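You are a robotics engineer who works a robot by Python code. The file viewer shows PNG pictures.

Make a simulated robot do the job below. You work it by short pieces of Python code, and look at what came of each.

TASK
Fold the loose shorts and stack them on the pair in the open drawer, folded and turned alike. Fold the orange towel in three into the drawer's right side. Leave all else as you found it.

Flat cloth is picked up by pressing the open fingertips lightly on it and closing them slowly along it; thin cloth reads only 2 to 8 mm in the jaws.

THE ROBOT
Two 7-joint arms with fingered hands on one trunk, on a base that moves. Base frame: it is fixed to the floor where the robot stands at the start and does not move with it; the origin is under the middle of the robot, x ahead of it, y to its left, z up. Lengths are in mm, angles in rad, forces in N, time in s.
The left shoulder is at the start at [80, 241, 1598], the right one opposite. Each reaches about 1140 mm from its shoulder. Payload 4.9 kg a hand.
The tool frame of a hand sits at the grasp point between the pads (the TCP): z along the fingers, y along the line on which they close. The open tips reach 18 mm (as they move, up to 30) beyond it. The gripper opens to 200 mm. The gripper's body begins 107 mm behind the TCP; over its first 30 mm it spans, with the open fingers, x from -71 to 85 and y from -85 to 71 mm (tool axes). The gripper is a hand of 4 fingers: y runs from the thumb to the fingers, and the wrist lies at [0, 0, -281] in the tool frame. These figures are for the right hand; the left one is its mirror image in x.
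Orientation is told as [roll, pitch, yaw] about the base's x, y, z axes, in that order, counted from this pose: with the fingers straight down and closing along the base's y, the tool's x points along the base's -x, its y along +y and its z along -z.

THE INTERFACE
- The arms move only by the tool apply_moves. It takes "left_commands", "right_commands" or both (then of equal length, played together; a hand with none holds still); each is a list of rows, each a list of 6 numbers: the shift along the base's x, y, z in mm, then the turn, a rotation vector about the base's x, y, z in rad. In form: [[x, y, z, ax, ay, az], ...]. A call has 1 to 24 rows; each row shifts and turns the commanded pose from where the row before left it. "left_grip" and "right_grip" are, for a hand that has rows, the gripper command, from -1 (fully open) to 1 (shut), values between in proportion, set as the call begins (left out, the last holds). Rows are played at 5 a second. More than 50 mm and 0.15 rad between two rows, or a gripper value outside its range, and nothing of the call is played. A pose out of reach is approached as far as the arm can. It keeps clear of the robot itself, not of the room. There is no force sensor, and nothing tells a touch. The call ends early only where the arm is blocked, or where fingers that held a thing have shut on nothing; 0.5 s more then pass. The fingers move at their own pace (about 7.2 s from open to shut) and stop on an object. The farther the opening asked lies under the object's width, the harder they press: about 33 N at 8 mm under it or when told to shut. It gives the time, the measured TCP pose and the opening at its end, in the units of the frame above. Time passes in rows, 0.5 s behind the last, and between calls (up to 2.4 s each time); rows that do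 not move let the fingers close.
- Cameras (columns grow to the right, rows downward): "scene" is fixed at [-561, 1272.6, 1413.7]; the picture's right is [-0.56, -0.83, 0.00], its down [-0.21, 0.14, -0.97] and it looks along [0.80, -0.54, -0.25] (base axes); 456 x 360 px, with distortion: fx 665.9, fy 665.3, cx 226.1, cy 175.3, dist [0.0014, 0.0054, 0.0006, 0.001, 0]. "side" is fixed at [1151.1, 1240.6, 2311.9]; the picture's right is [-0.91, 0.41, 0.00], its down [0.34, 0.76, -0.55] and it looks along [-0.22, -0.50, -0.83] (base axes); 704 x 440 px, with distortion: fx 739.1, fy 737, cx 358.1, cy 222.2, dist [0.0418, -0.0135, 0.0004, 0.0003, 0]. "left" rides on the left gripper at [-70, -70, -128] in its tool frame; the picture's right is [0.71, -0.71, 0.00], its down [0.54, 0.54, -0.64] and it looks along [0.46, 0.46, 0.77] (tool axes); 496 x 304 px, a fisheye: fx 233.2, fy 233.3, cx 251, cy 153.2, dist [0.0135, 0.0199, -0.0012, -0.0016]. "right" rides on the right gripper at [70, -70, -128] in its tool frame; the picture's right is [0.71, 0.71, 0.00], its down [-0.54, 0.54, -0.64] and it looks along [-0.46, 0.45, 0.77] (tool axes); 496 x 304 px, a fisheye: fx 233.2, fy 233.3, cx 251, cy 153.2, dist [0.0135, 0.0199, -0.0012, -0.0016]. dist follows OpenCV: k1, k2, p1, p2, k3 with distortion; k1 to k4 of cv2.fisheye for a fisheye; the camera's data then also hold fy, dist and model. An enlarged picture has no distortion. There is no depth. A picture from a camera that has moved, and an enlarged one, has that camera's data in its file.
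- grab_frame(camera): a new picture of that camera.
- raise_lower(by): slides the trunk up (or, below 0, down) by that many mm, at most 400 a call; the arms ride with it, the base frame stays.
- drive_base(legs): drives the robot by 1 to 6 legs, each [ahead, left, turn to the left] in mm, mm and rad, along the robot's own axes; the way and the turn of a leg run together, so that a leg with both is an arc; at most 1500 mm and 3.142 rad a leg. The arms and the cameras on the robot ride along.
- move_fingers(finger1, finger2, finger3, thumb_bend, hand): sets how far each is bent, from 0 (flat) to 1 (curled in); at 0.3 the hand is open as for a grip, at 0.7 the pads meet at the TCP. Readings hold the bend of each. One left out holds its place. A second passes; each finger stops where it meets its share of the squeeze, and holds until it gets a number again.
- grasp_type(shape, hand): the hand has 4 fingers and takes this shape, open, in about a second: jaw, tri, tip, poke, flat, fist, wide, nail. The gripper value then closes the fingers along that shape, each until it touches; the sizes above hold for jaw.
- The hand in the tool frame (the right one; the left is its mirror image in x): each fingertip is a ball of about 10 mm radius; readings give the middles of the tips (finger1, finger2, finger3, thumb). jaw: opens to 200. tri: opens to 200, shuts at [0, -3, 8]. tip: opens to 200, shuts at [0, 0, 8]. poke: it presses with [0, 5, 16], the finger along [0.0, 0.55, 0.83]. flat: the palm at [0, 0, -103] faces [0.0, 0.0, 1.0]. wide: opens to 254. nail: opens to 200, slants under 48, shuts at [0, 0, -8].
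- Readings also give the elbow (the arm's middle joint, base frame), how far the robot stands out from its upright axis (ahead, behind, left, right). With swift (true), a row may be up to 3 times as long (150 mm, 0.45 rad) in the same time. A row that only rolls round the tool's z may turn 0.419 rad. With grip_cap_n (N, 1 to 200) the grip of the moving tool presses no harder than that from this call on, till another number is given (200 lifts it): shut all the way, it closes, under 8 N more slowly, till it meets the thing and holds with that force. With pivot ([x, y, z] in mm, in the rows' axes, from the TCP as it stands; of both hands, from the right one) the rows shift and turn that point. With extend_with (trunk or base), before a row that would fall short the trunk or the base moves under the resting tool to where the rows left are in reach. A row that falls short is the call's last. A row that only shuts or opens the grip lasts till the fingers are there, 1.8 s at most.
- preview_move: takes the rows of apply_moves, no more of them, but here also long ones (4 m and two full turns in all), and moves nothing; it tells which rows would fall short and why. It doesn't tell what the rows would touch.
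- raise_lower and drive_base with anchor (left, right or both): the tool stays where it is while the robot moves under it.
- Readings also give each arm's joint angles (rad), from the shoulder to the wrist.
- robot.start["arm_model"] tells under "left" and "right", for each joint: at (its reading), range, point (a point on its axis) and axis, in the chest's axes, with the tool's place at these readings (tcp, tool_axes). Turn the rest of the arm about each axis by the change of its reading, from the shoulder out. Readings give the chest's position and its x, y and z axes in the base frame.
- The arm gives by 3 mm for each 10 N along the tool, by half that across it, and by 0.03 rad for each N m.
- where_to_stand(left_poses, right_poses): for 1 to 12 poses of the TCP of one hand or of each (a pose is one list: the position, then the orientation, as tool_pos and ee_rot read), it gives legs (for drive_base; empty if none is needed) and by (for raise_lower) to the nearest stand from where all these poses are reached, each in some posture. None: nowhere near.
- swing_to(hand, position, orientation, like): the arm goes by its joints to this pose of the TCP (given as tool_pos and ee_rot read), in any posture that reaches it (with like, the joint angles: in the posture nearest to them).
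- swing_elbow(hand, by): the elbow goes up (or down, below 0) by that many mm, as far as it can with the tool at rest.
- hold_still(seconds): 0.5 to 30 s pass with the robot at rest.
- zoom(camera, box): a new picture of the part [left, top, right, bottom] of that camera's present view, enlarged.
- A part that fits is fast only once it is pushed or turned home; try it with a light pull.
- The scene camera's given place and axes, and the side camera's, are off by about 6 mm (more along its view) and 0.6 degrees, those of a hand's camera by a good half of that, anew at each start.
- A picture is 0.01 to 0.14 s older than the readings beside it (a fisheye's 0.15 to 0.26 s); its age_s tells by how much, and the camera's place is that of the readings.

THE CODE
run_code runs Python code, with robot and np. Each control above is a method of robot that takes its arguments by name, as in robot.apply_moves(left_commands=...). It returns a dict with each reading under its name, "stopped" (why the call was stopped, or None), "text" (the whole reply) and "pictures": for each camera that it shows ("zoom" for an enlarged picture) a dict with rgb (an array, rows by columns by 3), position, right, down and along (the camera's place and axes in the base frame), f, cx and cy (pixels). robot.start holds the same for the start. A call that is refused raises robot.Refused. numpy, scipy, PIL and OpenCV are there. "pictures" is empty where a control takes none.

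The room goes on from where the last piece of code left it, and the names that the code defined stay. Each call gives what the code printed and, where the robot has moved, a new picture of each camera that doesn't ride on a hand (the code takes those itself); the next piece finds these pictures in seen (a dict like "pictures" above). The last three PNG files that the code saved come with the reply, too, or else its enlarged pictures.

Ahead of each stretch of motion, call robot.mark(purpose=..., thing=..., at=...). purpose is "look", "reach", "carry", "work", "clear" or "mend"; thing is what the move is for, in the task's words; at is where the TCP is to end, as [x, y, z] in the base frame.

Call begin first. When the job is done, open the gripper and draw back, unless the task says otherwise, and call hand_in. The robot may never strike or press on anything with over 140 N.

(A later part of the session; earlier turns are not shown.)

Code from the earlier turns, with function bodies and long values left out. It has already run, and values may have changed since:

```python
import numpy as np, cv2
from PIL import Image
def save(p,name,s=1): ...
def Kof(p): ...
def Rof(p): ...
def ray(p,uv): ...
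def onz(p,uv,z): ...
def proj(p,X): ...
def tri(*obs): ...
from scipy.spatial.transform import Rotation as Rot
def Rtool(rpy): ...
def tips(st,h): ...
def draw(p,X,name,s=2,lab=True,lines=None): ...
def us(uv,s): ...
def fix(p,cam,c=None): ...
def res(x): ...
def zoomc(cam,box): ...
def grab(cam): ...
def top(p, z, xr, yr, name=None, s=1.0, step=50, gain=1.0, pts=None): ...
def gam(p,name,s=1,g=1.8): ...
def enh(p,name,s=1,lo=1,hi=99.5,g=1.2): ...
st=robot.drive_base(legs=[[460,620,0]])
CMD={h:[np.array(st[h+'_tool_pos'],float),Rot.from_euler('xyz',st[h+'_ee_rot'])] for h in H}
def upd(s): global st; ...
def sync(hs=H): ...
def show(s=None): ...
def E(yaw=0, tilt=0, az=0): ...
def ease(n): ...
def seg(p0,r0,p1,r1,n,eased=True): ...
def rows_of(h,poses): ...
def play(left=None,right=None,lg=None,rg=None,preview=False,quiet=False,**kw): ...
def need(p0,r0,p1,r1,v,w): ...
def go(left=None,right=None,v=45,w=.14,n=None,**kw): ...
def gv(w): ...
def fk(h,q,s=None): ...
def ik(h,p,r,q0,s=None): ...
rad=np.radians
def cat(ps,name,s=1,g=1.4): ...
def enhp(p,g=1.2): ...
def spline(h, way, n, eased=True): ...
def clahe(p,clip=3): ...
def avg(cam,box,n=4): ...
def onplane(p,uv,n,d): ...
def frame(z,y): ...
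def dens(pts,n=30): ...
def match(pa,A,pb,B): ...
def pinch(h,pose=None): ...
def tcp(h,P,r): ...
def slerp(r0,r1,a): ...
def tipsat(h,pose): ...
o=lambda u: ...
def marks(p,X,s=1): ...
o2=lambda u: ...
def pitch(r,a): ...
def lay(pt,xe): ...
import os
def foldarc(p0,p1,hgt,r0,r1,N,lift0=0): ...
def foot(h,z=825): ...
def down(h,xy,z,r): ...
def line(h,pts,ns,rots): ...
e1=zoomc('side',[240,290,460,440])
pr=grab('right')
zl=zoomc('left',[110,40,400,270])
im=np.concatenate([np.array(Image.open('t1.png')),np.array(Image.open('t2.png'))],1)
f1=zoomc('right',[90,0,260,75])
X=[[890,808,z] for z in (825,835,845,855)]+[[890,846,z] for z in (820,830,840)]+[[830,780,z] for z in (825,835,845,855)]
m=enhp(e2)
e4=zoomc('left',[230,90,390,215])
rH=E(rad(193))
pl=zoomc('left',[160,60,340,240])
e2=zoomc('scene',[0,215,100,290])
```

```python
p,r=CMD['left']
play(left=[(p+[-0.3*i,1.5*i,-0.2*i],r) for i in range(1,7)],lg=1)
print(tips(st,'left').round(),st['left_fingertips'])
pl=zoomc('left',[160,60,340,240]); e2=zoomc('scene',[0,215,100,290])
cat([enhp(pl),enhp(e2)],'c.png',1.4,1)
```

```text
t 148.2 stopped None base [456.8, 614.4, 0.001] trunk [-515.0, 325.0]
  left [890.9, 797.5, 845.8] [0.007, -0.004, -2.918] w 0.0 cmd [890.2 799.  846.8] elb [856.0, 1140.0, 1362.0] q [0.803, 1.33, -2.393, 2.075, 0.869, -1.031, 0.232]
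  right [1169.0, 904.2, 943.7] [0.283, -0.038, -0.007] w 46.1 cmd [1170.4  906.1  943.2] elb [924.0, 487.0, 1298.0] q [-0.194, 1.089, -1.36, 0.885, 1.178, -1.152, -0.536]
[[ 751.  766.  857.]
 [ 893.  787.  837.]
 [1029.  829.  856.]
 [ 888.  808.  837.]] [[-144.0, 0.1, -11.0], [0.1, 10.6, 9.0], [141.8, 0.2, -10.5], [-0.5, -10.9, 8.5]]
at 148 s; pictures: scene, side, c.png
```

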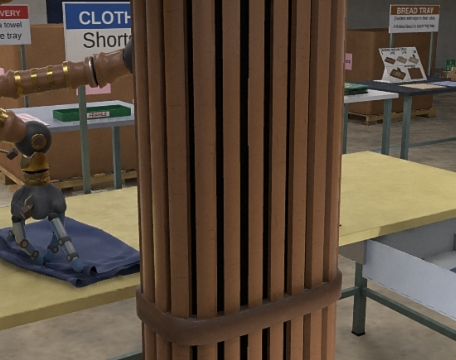

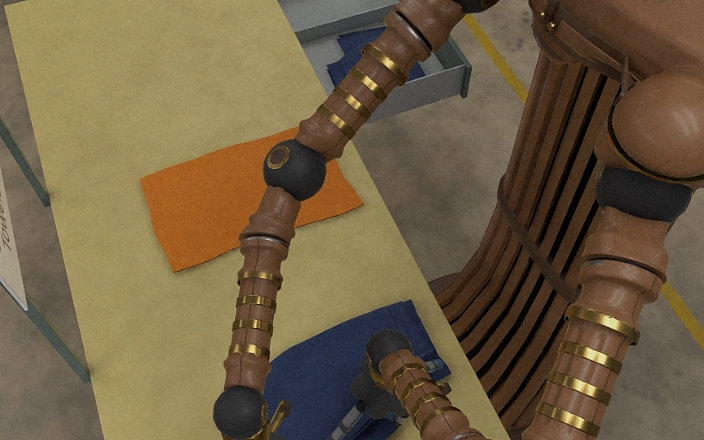

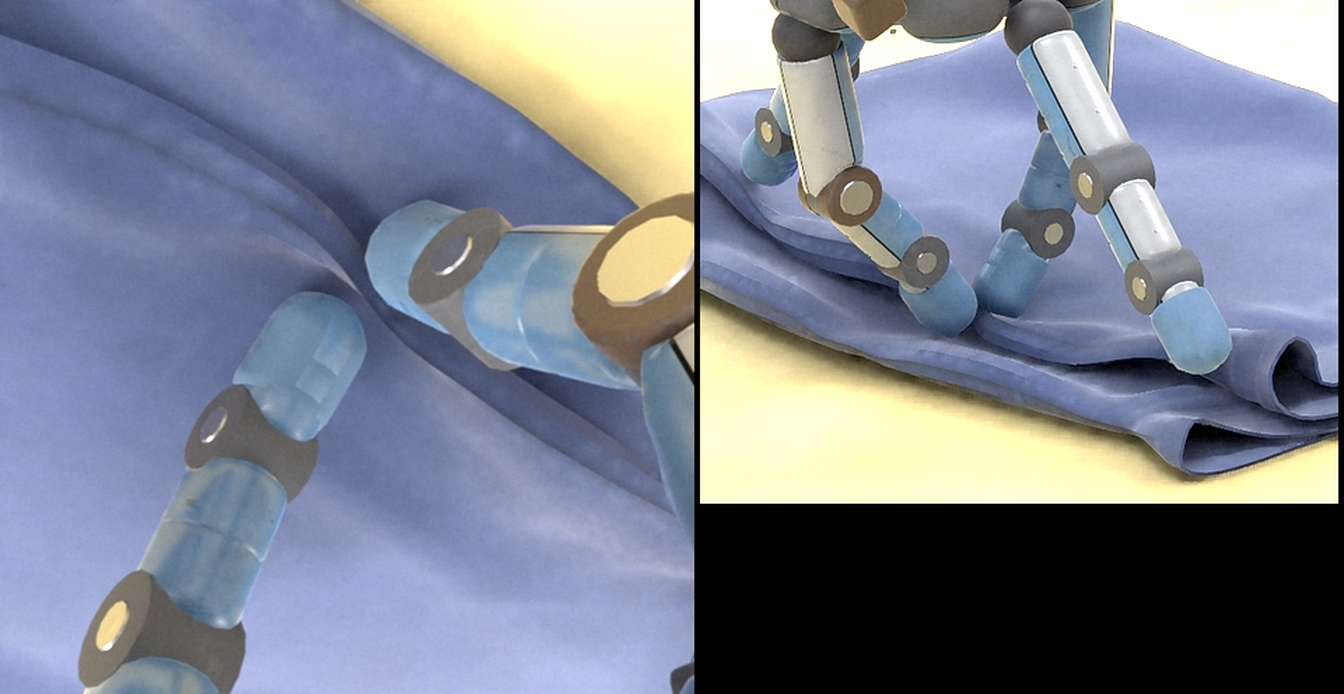

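```python
pl=zoomc('left',[200,100,300,200]); e2=zoomc('scene',[10,235,70,283])
cat([enhp(pl),enhp(e2)],'c.png',1.4,1)
```

```text
at 150 s; pictures: c.png
```

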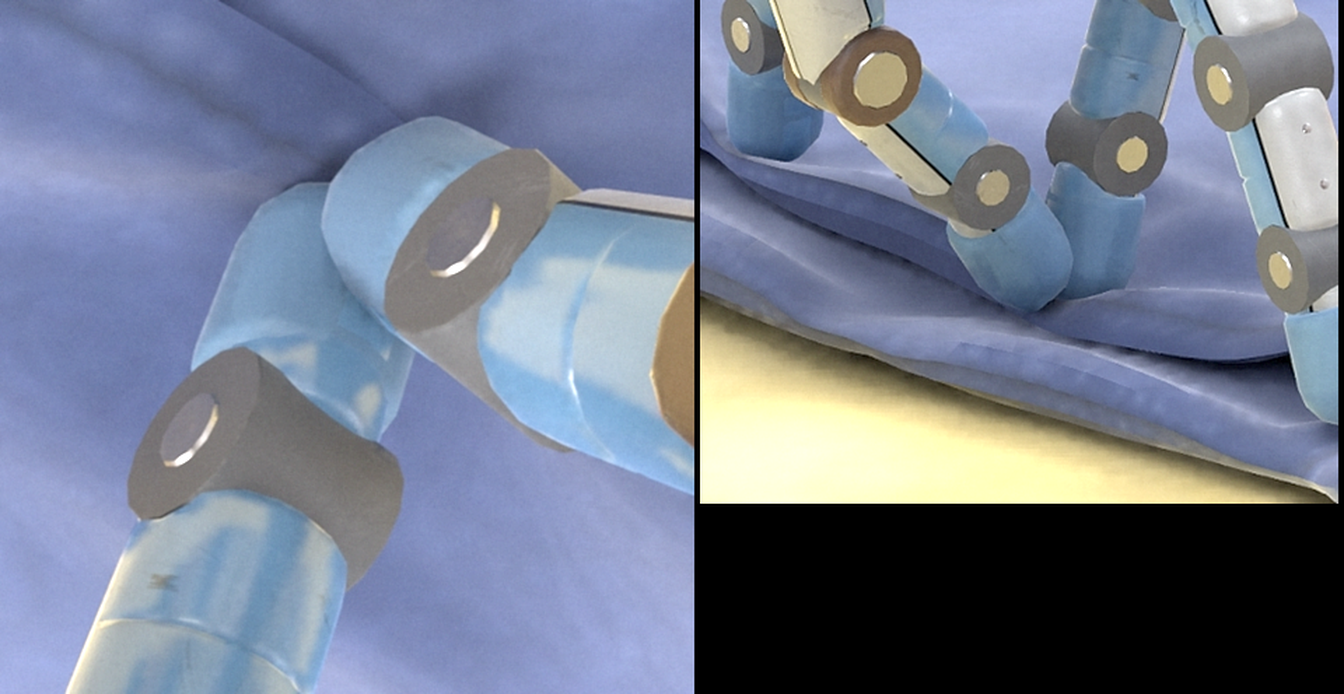

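```python
robot.mark(purpose='mend',thing='loose shorts: top half short at the hip, first pinch missed',at=[892,789,844])
p,r=CMD['left']; rH2=E(rad(193),rad(2.0),rad(103))
c=np.array([892.5,788.5,0])
play(left=[(p+[0,0,8],r),(p+[0,-3,14],r)]+[(c+[0,0,861],rH2)]*6+[(c+[0,0,851],rH2),(c+[0,0,844],rH2)],lg=gv(46))
print(tips(st,'left').round(1),st['left_fingertips'])
pl=zoomc('left',[160,60,340,240]); e2=zoomc('scene',[0,215,100,290])
cat([enhp(pl),enhp(e2)],'c.png',1.3,1)
```

```text
t 152.8 stopped None base [456.8, 614.4, 0.001] trunk [-515.0, 325.0]
  left [893.5, 787.4, 843.7] [-0.035, -0.003, -2.913] w 46.1 cmd [892.5 788.5 844. ] elb [871.0, 1120.0, 1357.0] q [0.745, 1.319, -2.377, 2.054, 0.899, -1.077, 0.26]
  right [1169.2, 903.6, 944.0] [0.283, -0.038, -0.007] w 46.1 cmd [1170.4  906.1  943.2] elb [924.0, 486.0, 1298.0] q [-0.192, 1.091, -1.36, 0.888, 1.176, -1.154, -0.536]
[[ 752.9  754.6  856.1]
 [ 901.3  756.4  834.7]
 [1036.2  819.7  856.9]
 [ 885.8  819.3  837. ]] [[-144.4, -0.3, -12.0], [0.6, 32.3, 7.9], [146.3, 0.4, -13.7], [-0.2, -32.6, 7.8]]
at 153 s; pictures: scene, side, c.png
```

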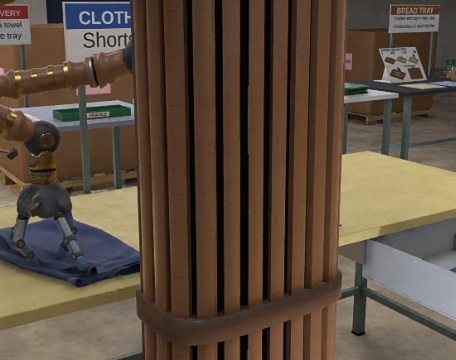

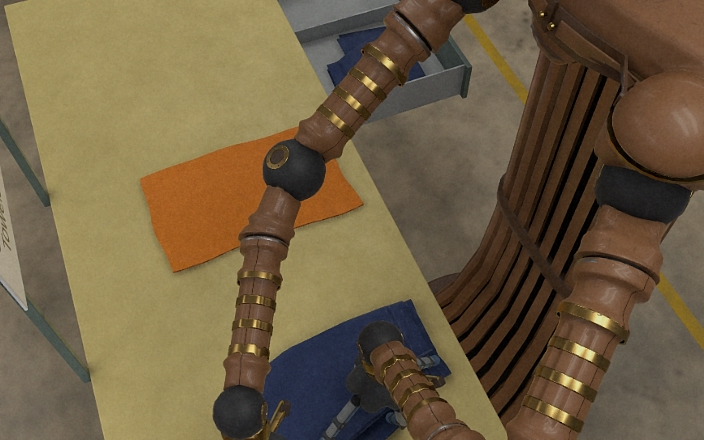

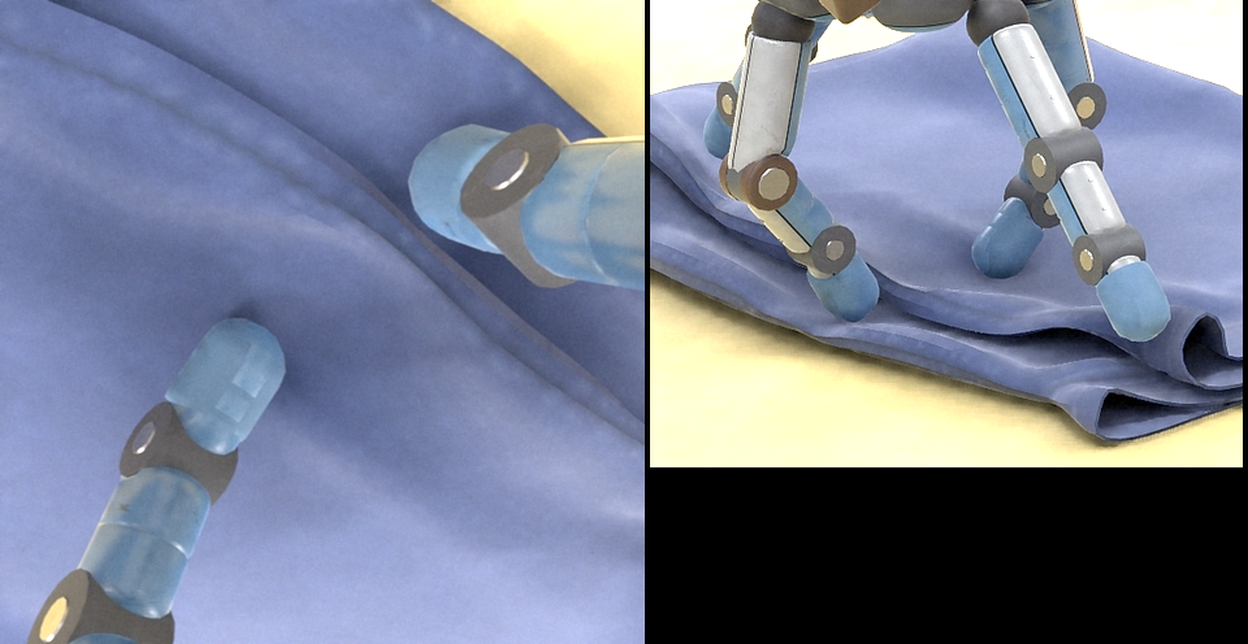

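```python
p,r=CMD['left']
play(left=[(p+[-0.2*i,1.0*i,-2],r) for i in range(1,11)],lg=1)
print(tips(st,'left').round(),st['left_fingertips'])
pl=zoomc('left',[160,60,340,240]); e2=zoomc('scene',[0,215,100,290])
cat([enhp(pl),enhp(e2)],'c.png',1.4,1)
```

```text
t 155.3 stopped None base [456.8, 614.4, 0.001] trunk [-515.0, 325.0]
  left [892.3, 796.6, 843.1] [-0.03, -0.002, -2.913] w 0.0 cmd [890.5 798.5 842. ] elb [866.0, 1128.0, 1360.0] q [0.768, 1.326, -2.388, 2.059, 0.888, -1.065, 0.248]
  right [1169.0, 903.6, 944.0] [0.283, -0.038, -0.007] w 46.1 cmd [1170.4  906.1  943.2] elb [924.0, 487.0, 1298.0] q [-0.192, 1.091, -1.36, 0.887, 1.176, -1.154, -0.536]
[[ 765.  767.  843.]
 [ 895.  783.  835.]
 [1024.  827.  847.]
 [ 892.  802.  835.]] [[-130.5, 0.5, 0.6], [-0.6, 14.0, 7.4], [135.2, -0.1, -4.6], [0.6, -5.2, 8.6]]
at 155 s; pictures: scene, side, c.png
```

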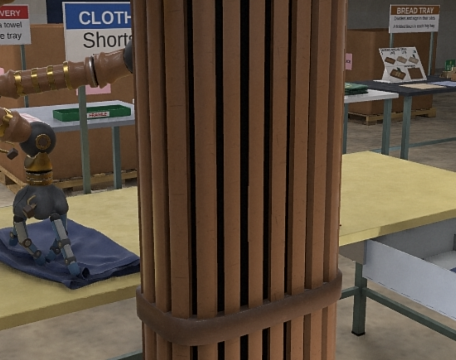

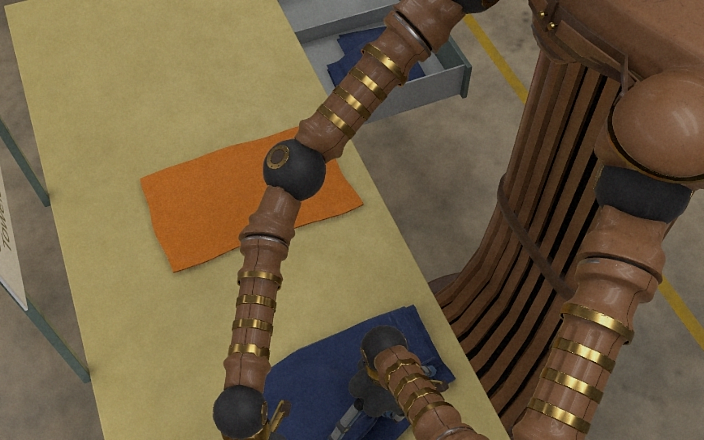

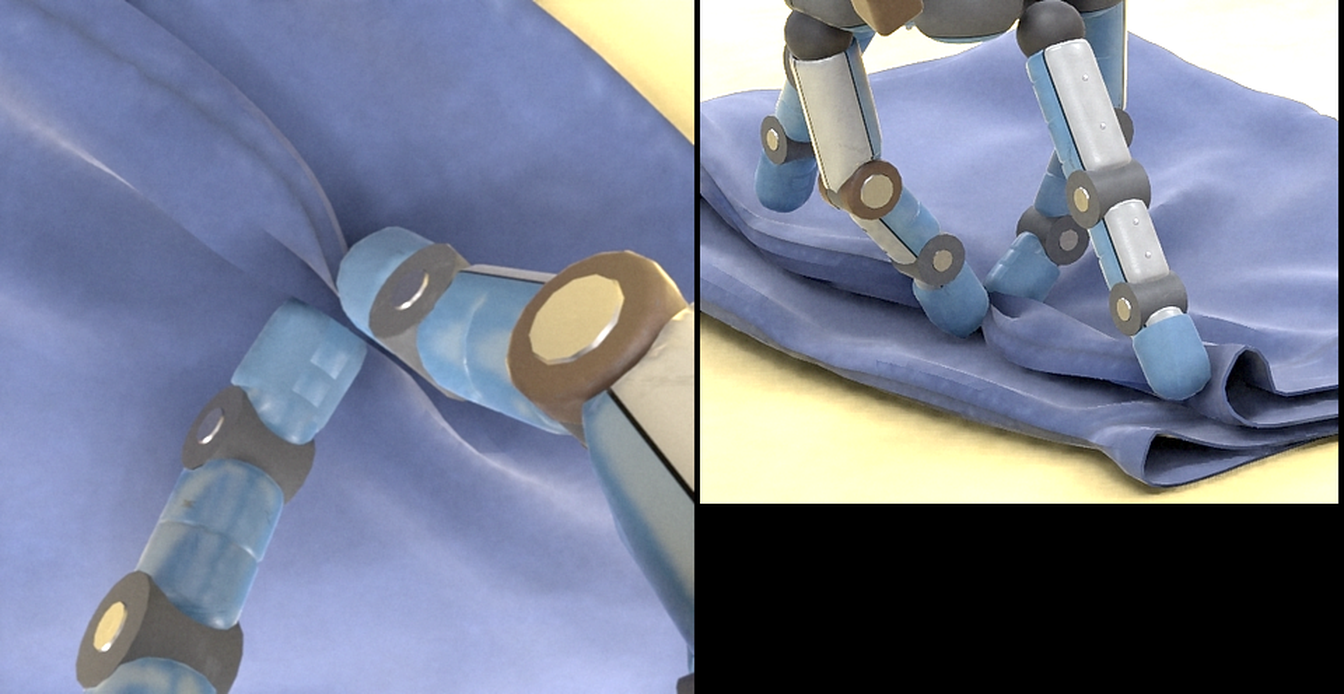

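```python
p,r=CMD['left']
play(left=[(p+[0,1,8],r),(p+[-1,8,15],r),(p+[-2,20,17],r),(p+[-3,32,17],r),(p+[-4,40,16],r)])
e1=zoomc('side',[240,290,470,440]); top(e1,832,(680,1280),(520,950),'t1.png',s=1.3,gain=1.8)
pl=zoomc('left',[100,0,400,260]); e2=zoomc('scene',[0,205,140,300])
cat([enhp(pl),enhp(e2)],'c.png',1.5,1)
```

```text
t 156.8 stopped None base [456.8, 614.4, 0.001] trunk [-515.0, 325.0]
  left [887.2, 837.6, 856.9] [-0.033, -0.003, -2.913] w 0.0 cmd [886.5 838.5 858. ] elb [840.0, 1163.0, 1377.0] q [0.867, 1.367, -2.403, 2.107, 0.887, -1.058, 0.187]
  right [1169.0, 903.9, 944.1] [0.283, -0.038, -0.007] w 46.1 cmd [1170.4  906.1  943.2] elb [924.0, 486.0, 1298.0] q [-0.192, 1.089, -1.36, 0.887, 1.176, -1.154, -0.536]
at 157 s; pictures: scene, side, t1.png, c.png
```

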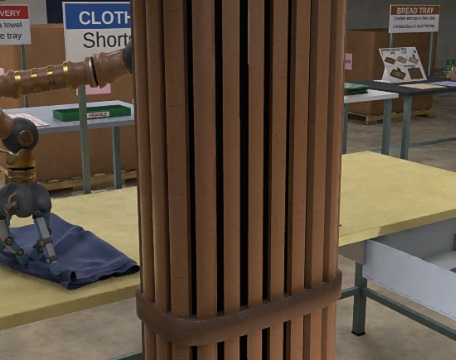

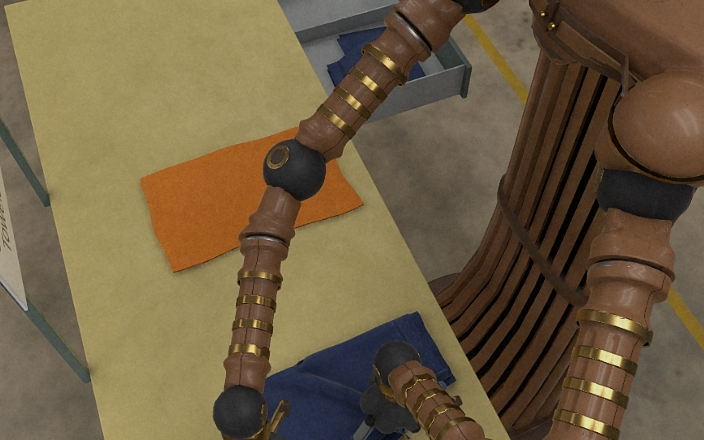

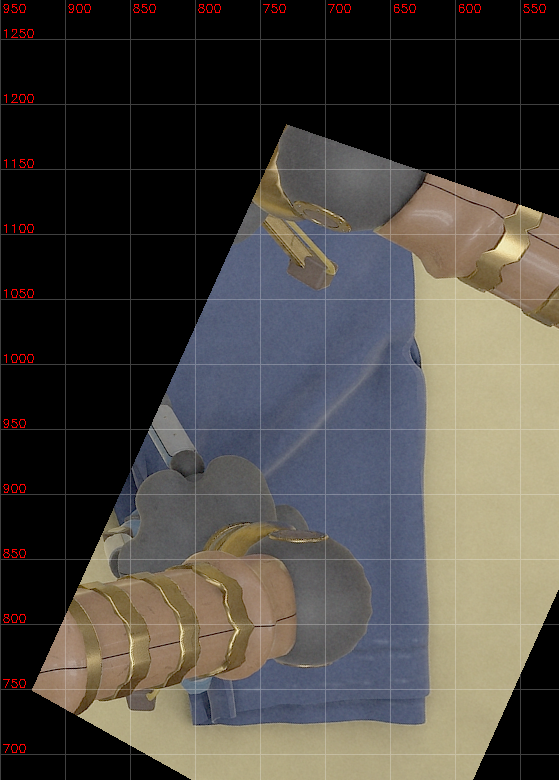

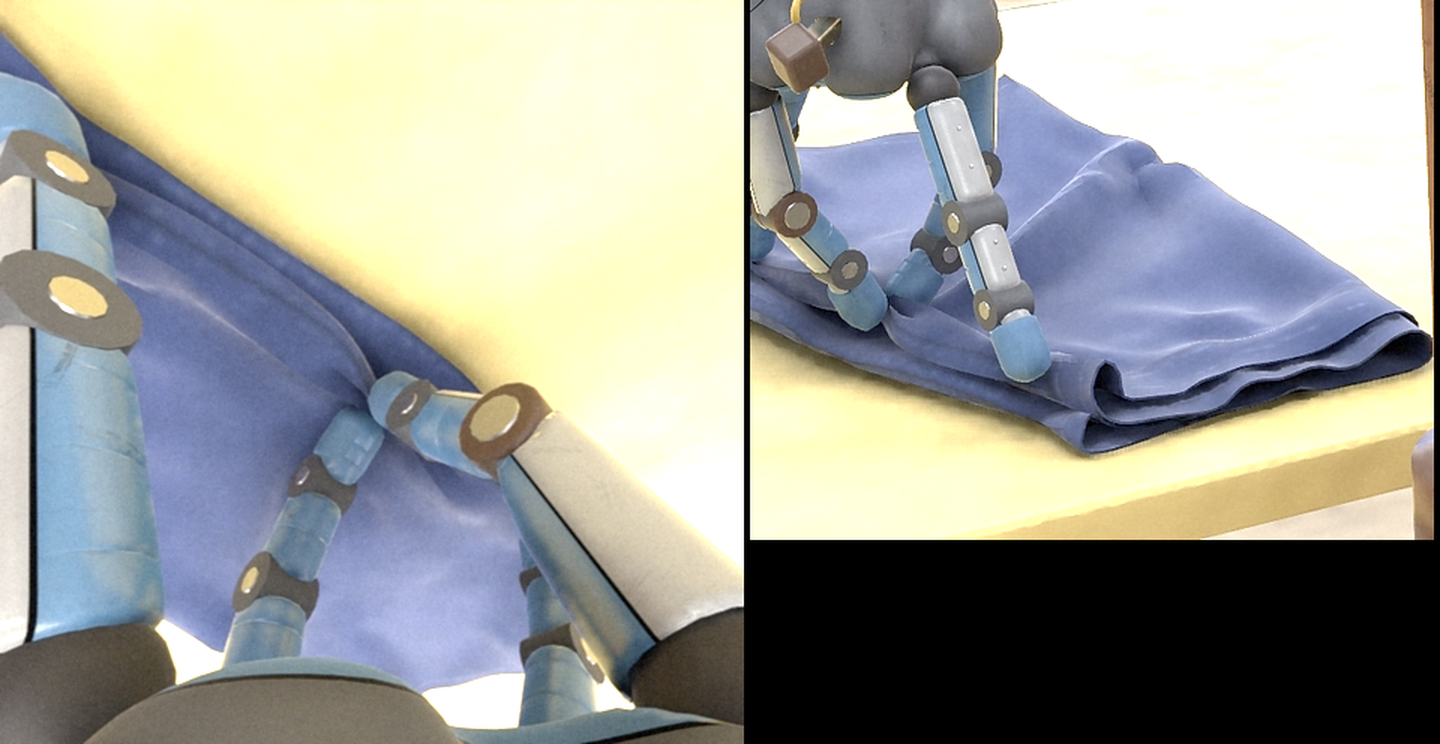

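```python
robot.mark(purpose='clear',thing='loose shorts',at=[820,1090,1000])
p,r=CMD['left']
play(left=[(p+[0,2,-3],r),(p+[0,3,-4],r)]+[(p+[0,3,-4],r)]*3+[(p+[0,5,4],r),(p+[0,10,28],r)],lg=gv(46),quiet=True)
robot.mark(purpose='reach',thing='loose shorts, middle of the cross fold',at=[1000,748,845])
rP=E(rad(90))
Lp=spline('left',[([870,920,950],E(rad(188))),([840,1100,1000],E(rad(180)))],9)
Rp=[tuple(CMD['right'])]*2+spline('right',[([1110,820,960],Rot.from_rotvec([rad(8),0,0])*E(rad(40))),([1000,748,900],rP)],13)
n=len(Rp); Lp+= [Lp[-1]]*(n-len(Lp))
print([round(np.linalg.norm(tipsat('left',l)[:,None]-tipsat('right',r)[None],axis=2).min()) for l,r in zip(Lp,Rp)])
play(left=Lp,right=Rp,rg=gv(76))
e1=zoomc('side',[200,280,470,440]); top(e1,832,(680,1280),(520,950),'t1.png',s=1.3,gain=1.8)
pr=grab('right'); e2=zoomc('scene',[0,195,140,300]); cat([enhp(pr),enhp(e2)],'c.png',1.6,1)
```

```text
[39, 14, 51, 114, 163, 189, 224, 264, 279, 259, 241, 229, 223, 227, 232]
t 162.9 stopped None base [456.8, 614.4, 0.001] trunk [-515.0, 325.0]
  left [841.3, 1099.2, 998.9] [0.002, -0.003, 3.142] w 46.2 cmd [ 840. 1100. 1000.] elb [597.0, 1294.0, 1557.0] q [1.51, 1.766, -2.318, 2.264, 1.201, -0.881, -0.757]
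  right [997.9, 747.2, 901.1] [0.002, 0.002, 1.569] w 76.2 cmd [1000.  748.  900.] elb [938.0, 348.0, 1293.0] q [0.157, 1.119, -1.817, 1.569, 1.105, -1.347, -1.618]
at 163 s; pictures: scene, side, t1.png, c.png
```

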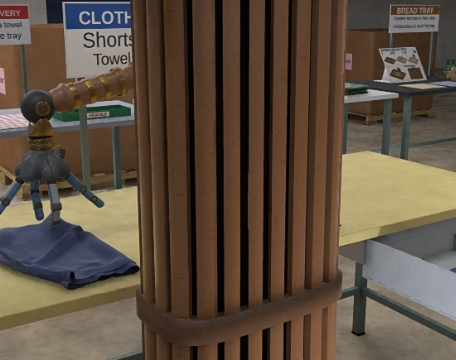

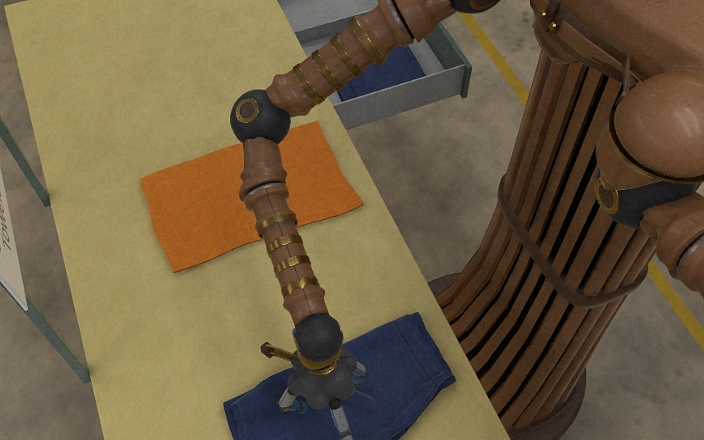

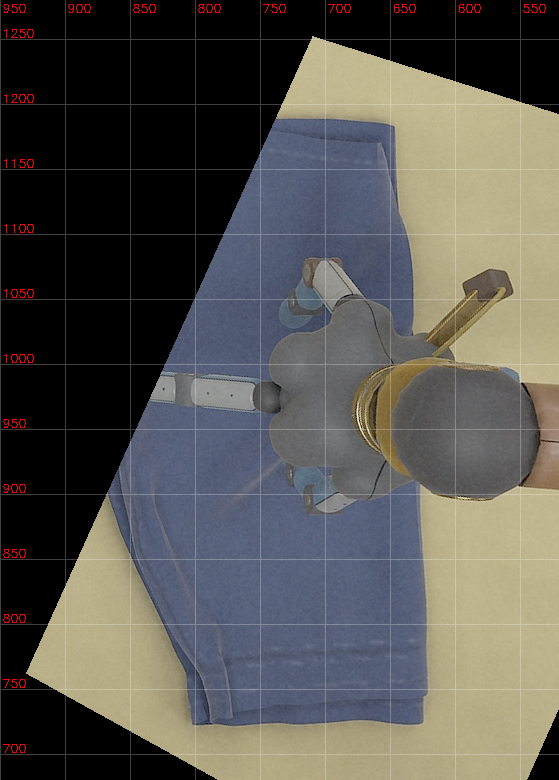

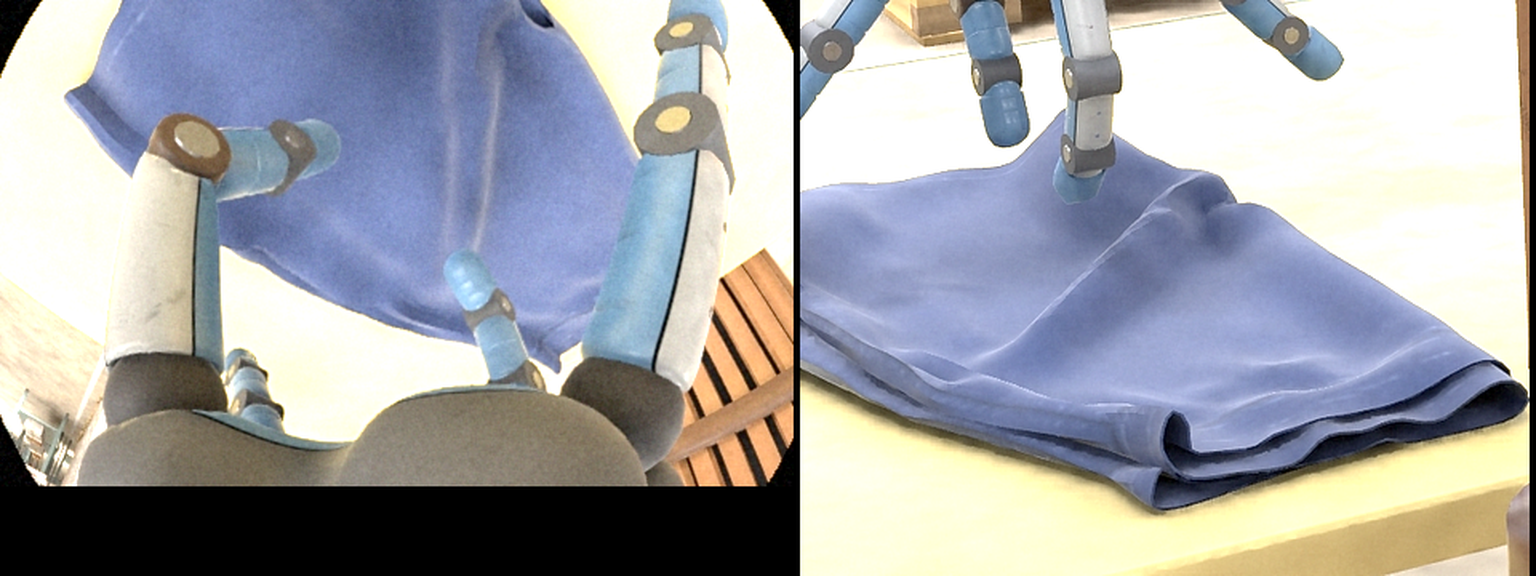

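```python
print(onz(pr,us([(222,245),(262,262),(330,296),(400,325)],1.6),830).round())
play(right=down('right',[997,755],840.5,rP))
print(tips(st,'right').round(1),st['right_fingertips'])
pr=grab('right'); e2=zoomc('scene',[0,195,140,300]); cat([enhp(pr),enhp(e2)],'c.png',1.5,1)
```

```text
[[1045.  890.  830.]
 [1013.  882.  830.]
 [ 953.  873.  830.]
 [ 887.  860.  830.]]
t 164.0 stopped None base [456.8, 614.4, 0.001] trunk [-515.0, 325.0]
  left [840.9, 1098.9, 999.2] [0.0, -0.002, 3.142] w 46.2 cmd [ 840. 1100. 1000.] elb [597.0, 1294.0, 1556.0] q [1.508, 1.765, -2.318, 2.264, 1.201, -0.881, -0.756]
  right [995.0, 754.3, 842.2] [0.004, 0.0, 1.569] w 77.2 cmd [997.  755.  840.5] elb [924.0, 368.0, 1267.0] q [0.11, 1.052, -1.847, 1.445, 1.068, -1.267, -1.655]
[[ 994.5  609.   854. ]
 [ 947.   754.3  834. ]
 [ 994.7  898.9  853. ]
 [1042.   754.7  834. ]] [[145.3, 0.3, -11.8], [0.1, 48.0, 8.4], [-144.6, 0.6, -10.8], [-0.5, -47.0, 8.0]]
at 164 s; pictures: scene, side, c.png
```

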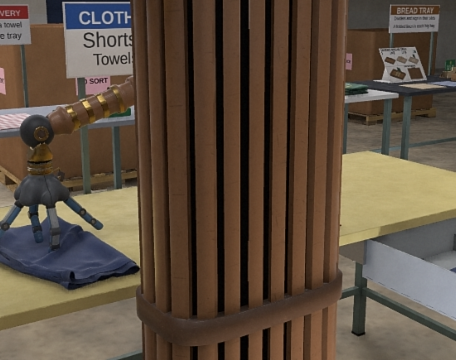

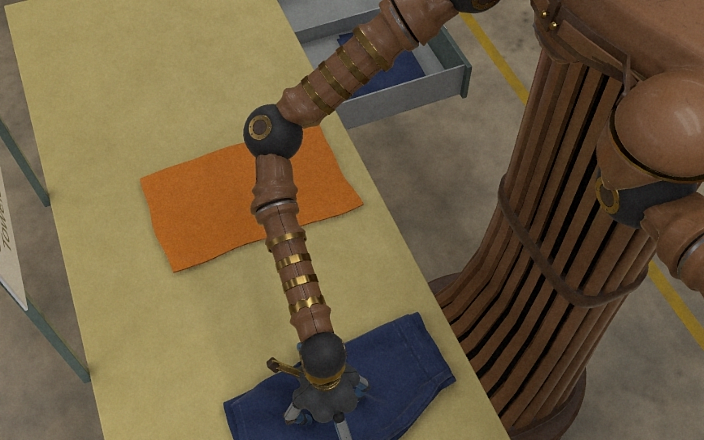

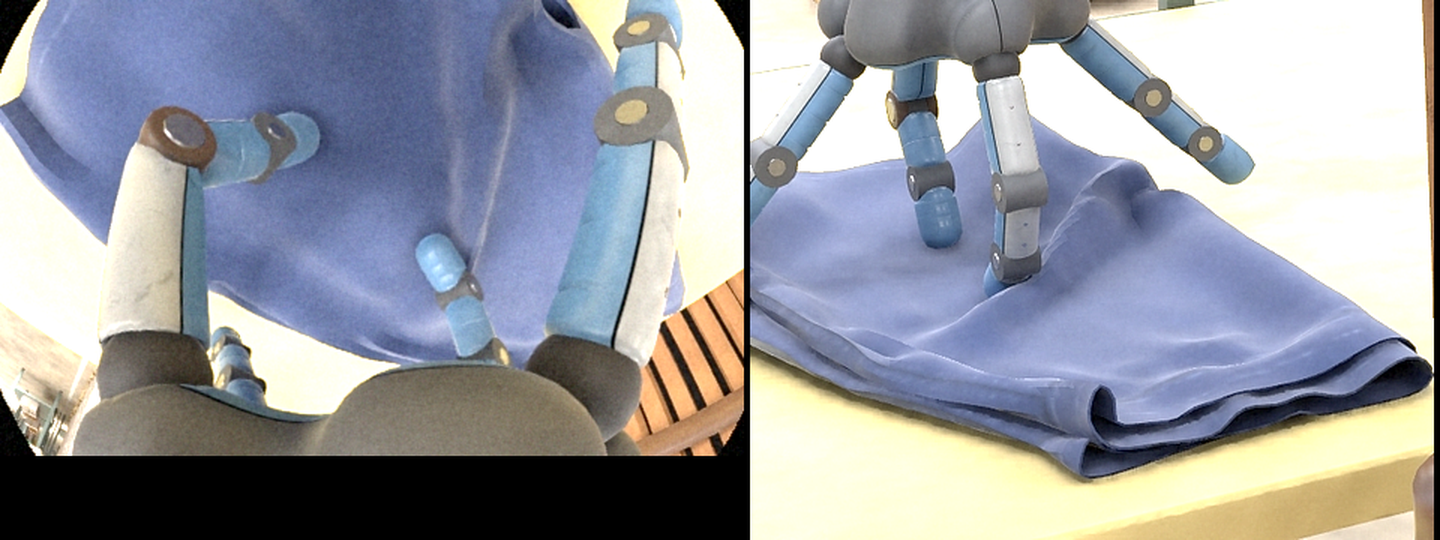

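```python
robot.mark(purpose='work',thing='loose shorts: fold across',at=[995,755,840])
p,r=CMD['right']
play(right=[(p+[0,0,-2.2],r)]*16,rg=1,grip_cap_n=16)
print(tips(st,'right').round(1),st['right_fingertips'])
pr=grab('right'); e2=zoomc('scene',[0,195,140,300]); cat([enhp(pr),enhp(e2)],'c.png',1.6,1)
e1=zoomc('side',[200,280,470,440]); enh(e1,'z1.png',1.4)
```

```text
t 167.7 stopped None base [456.8, 614.4, 0.001] trunk [-515.0, 325.0]
  left [841.3, 1099.1, 998.8] [0.002, -0.003, 3.142] w 46.2 cmd [ 840. 1100. 1000.] elb [597.0, 1294.0, 1556.0] q [1.508, 1.765, -2.318, 2.264, 1.201, -0.881, -0.757]
  right [994.9, 754.3, 839.7] [0.004, 0.0, 1.569] w 22.8 cmd [997.  755.  838.3] elb [923.0, 368.0, 1265.0] q [0.11, 1.051, -1.848, 1.443, 1.065, -1.265, -1.655]
[[994.3 616.3 845.6]
 [965.3 754.4 835.8]
 [995.3 893.8 847.4]
 [990.3 754.5 836.7]] [[138.0, 0.4, -5.9], [0.0, 29.6, 4.0], [-139.5, -0.1, -7.7], [-0.2, 4.6, 3.0]]
at 168 s; pictures: scene, side, c.png, z1.png
```

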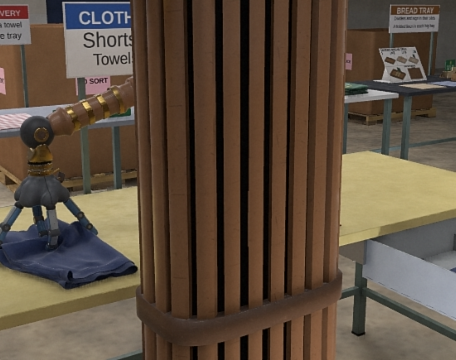

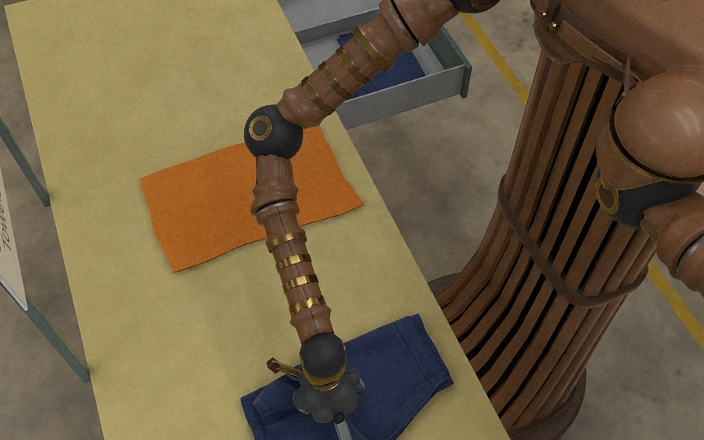

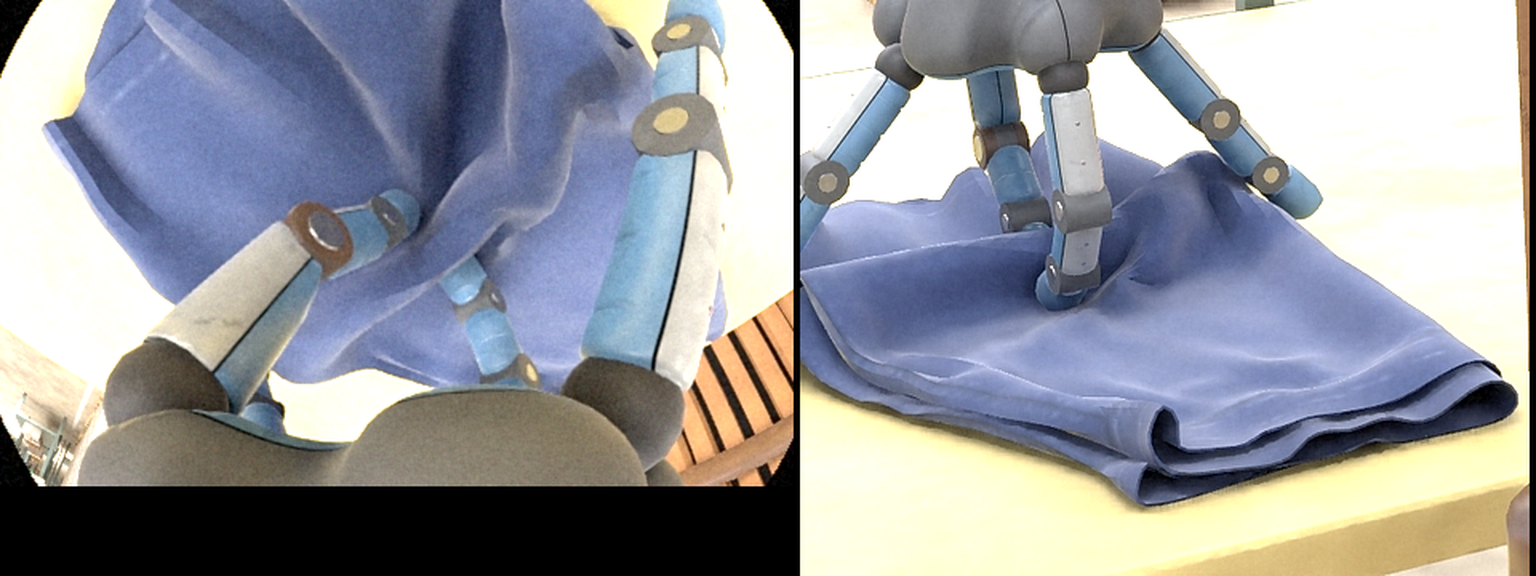

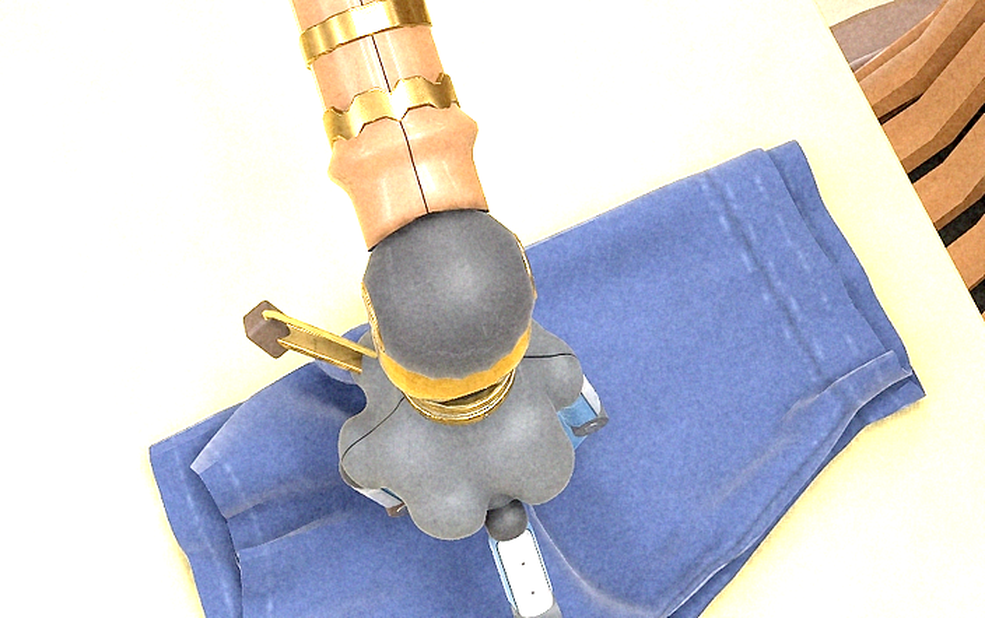

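```python
p,r=CMD['right']
play(right=[(p+[0,0,d],r) for d in (6,16,32,52,76,100,120)])
print(st['right_fingertips'])
e2=zoomc('scene',[0,170,150,300]); e1=zoomc('side',[200,280,470,440]); cat([enhp(e2),enhp(e1)],'c.png',1.35,1)
```

```text
t 171.3 stopped None base [456.8, 614.4, 0.001] trunk [-515.0, 325.0]
  left [841.3, 1099.2, 999.0] [0.002, -0.003, 3.142] w 46.2 cmd [ 840. 1100. 1000.] elb [597.0, 1294.0, 1557.0] q [1.51, 1.766, -2.318, 2.265, 1.201, -0.881, -0.757]
  right [994.9, 754.5, 959.3] [0.0, 0.0, 1.569] w 16.3 cmd [997.  755.  958.3] elb [950.0, 346.0, 1319.0] q [0.159, 1.178, -1.765, 1.655, 1.155, -1.422, -1.574]
[[116.0, 0.0, 7.3], [0.1, 29.5, 5.6], [-115.9, 0.0, 5.9], [0.1, 5.8, 4.6]]
at 172 s; pictures: scene, side, c.png
```

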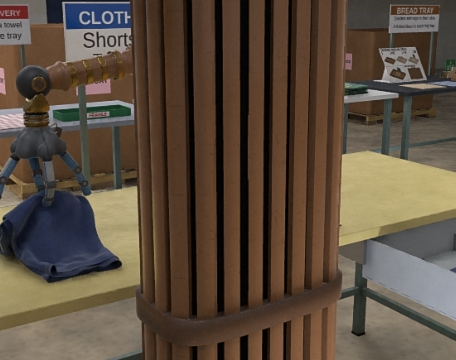

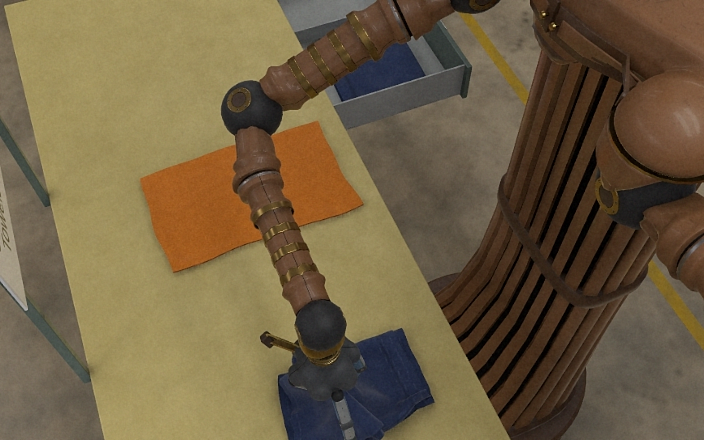

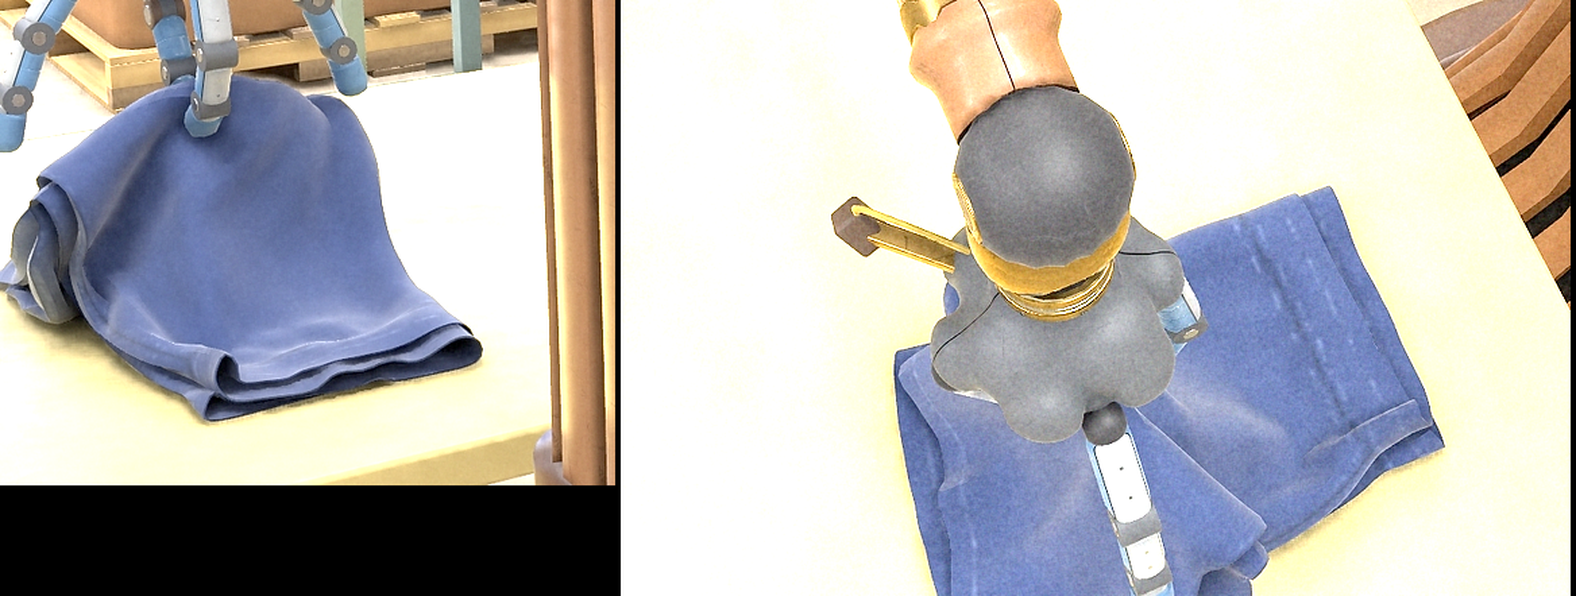

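```python
p,r=CMD['right']
go(right=(p+[0,-20,170],r),v=30)
e2=zoomc('scene',[0,100,150,280]); e1=zoomc('side',[220,260,440,440]); cat([enhp(e2),enhp(e1)],'c.png',1.35,1)
pr=grab('right'); pl=grab('left'); cat([pl,pr],'c2.png',1.5,1.7)
```

```text
t 173.5 stopped None base [456.8, 614.4, 0.001] trunk [-515.0, 325.0]
  left [841.4, 1099.2, 998.9] [0.002, -0.003, 3.142] w 46.2 cmd [ 840. 1100. 1000.] elb [597.0, 1294.0, 1557.0] q [1.51, 1.766, -2.318, 2.264, 1.201, -0.881, -0.757]
  right [995.7, 734.1, 1129.6] [0.0, -0.002, 1.569] w 16.2 cmd [ 997.   735.  1128.3] elb [974.0, 316.0, 1402.0] q [0.22, 1.356, -1.583, 1.852, 1.358, -1.614, -1.51]
at 174 s; pictures: scene, side, c.png, c2.png
```

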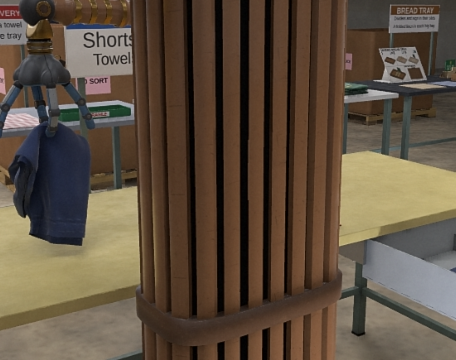

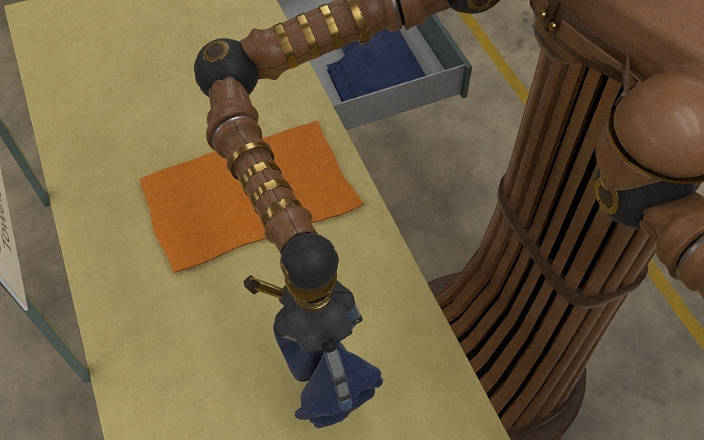

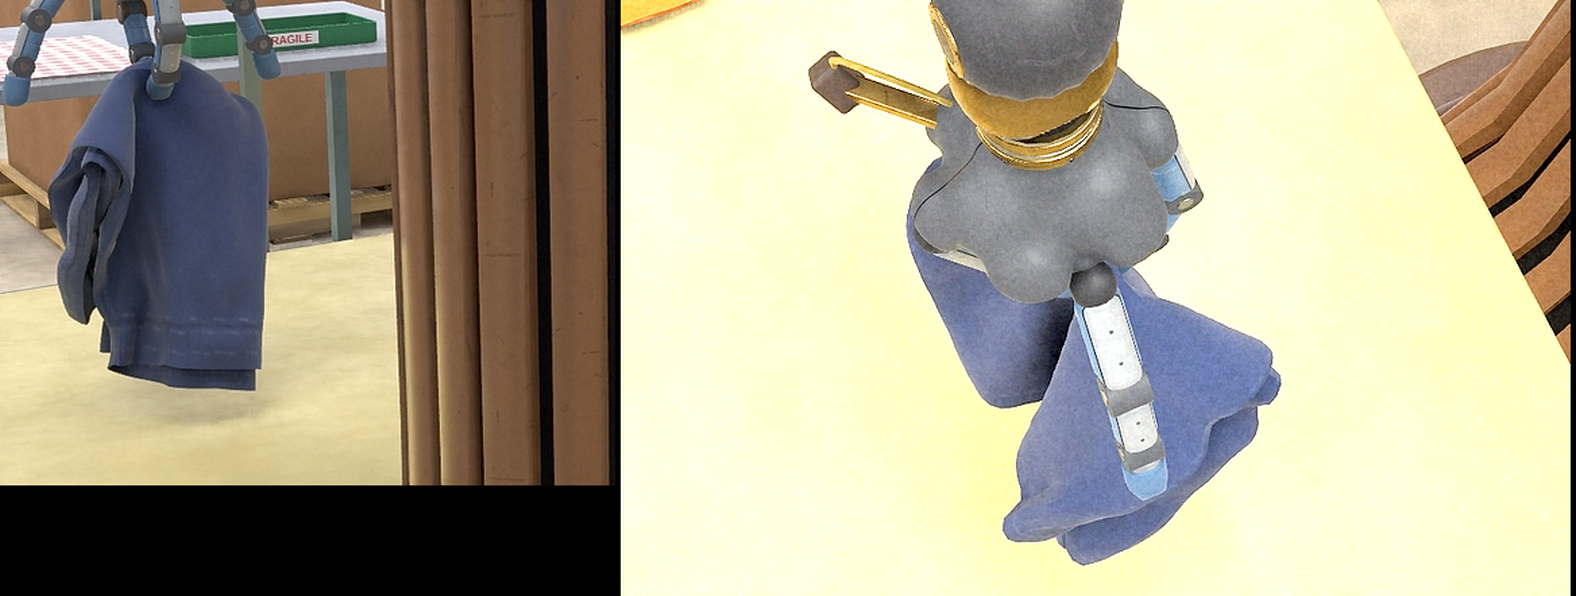

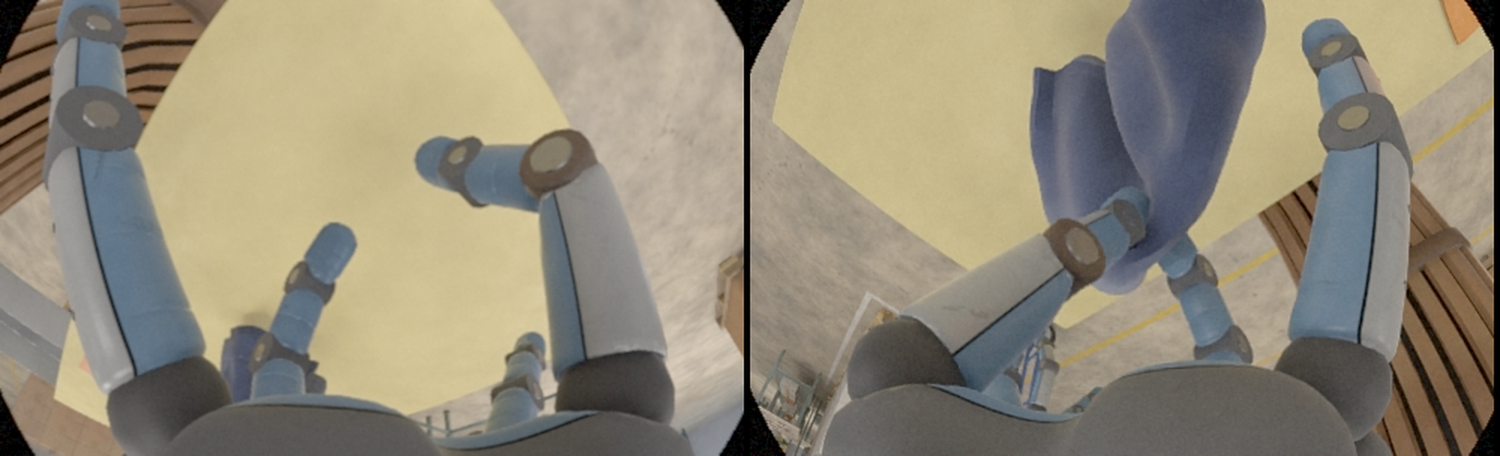

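```python
e2=zoomc('scene',[0,115,110,255]); enh(e2,'z1.png',2.8)
e3=zoomc('left',[125,195,245,285]); f1=zoomc('right',[170,0,360,205]); cat([enhp(e3),enhp(f1)],'c.png',1.5,1)
```

```text
at 177 s; pictures: z1.png, c.png
```

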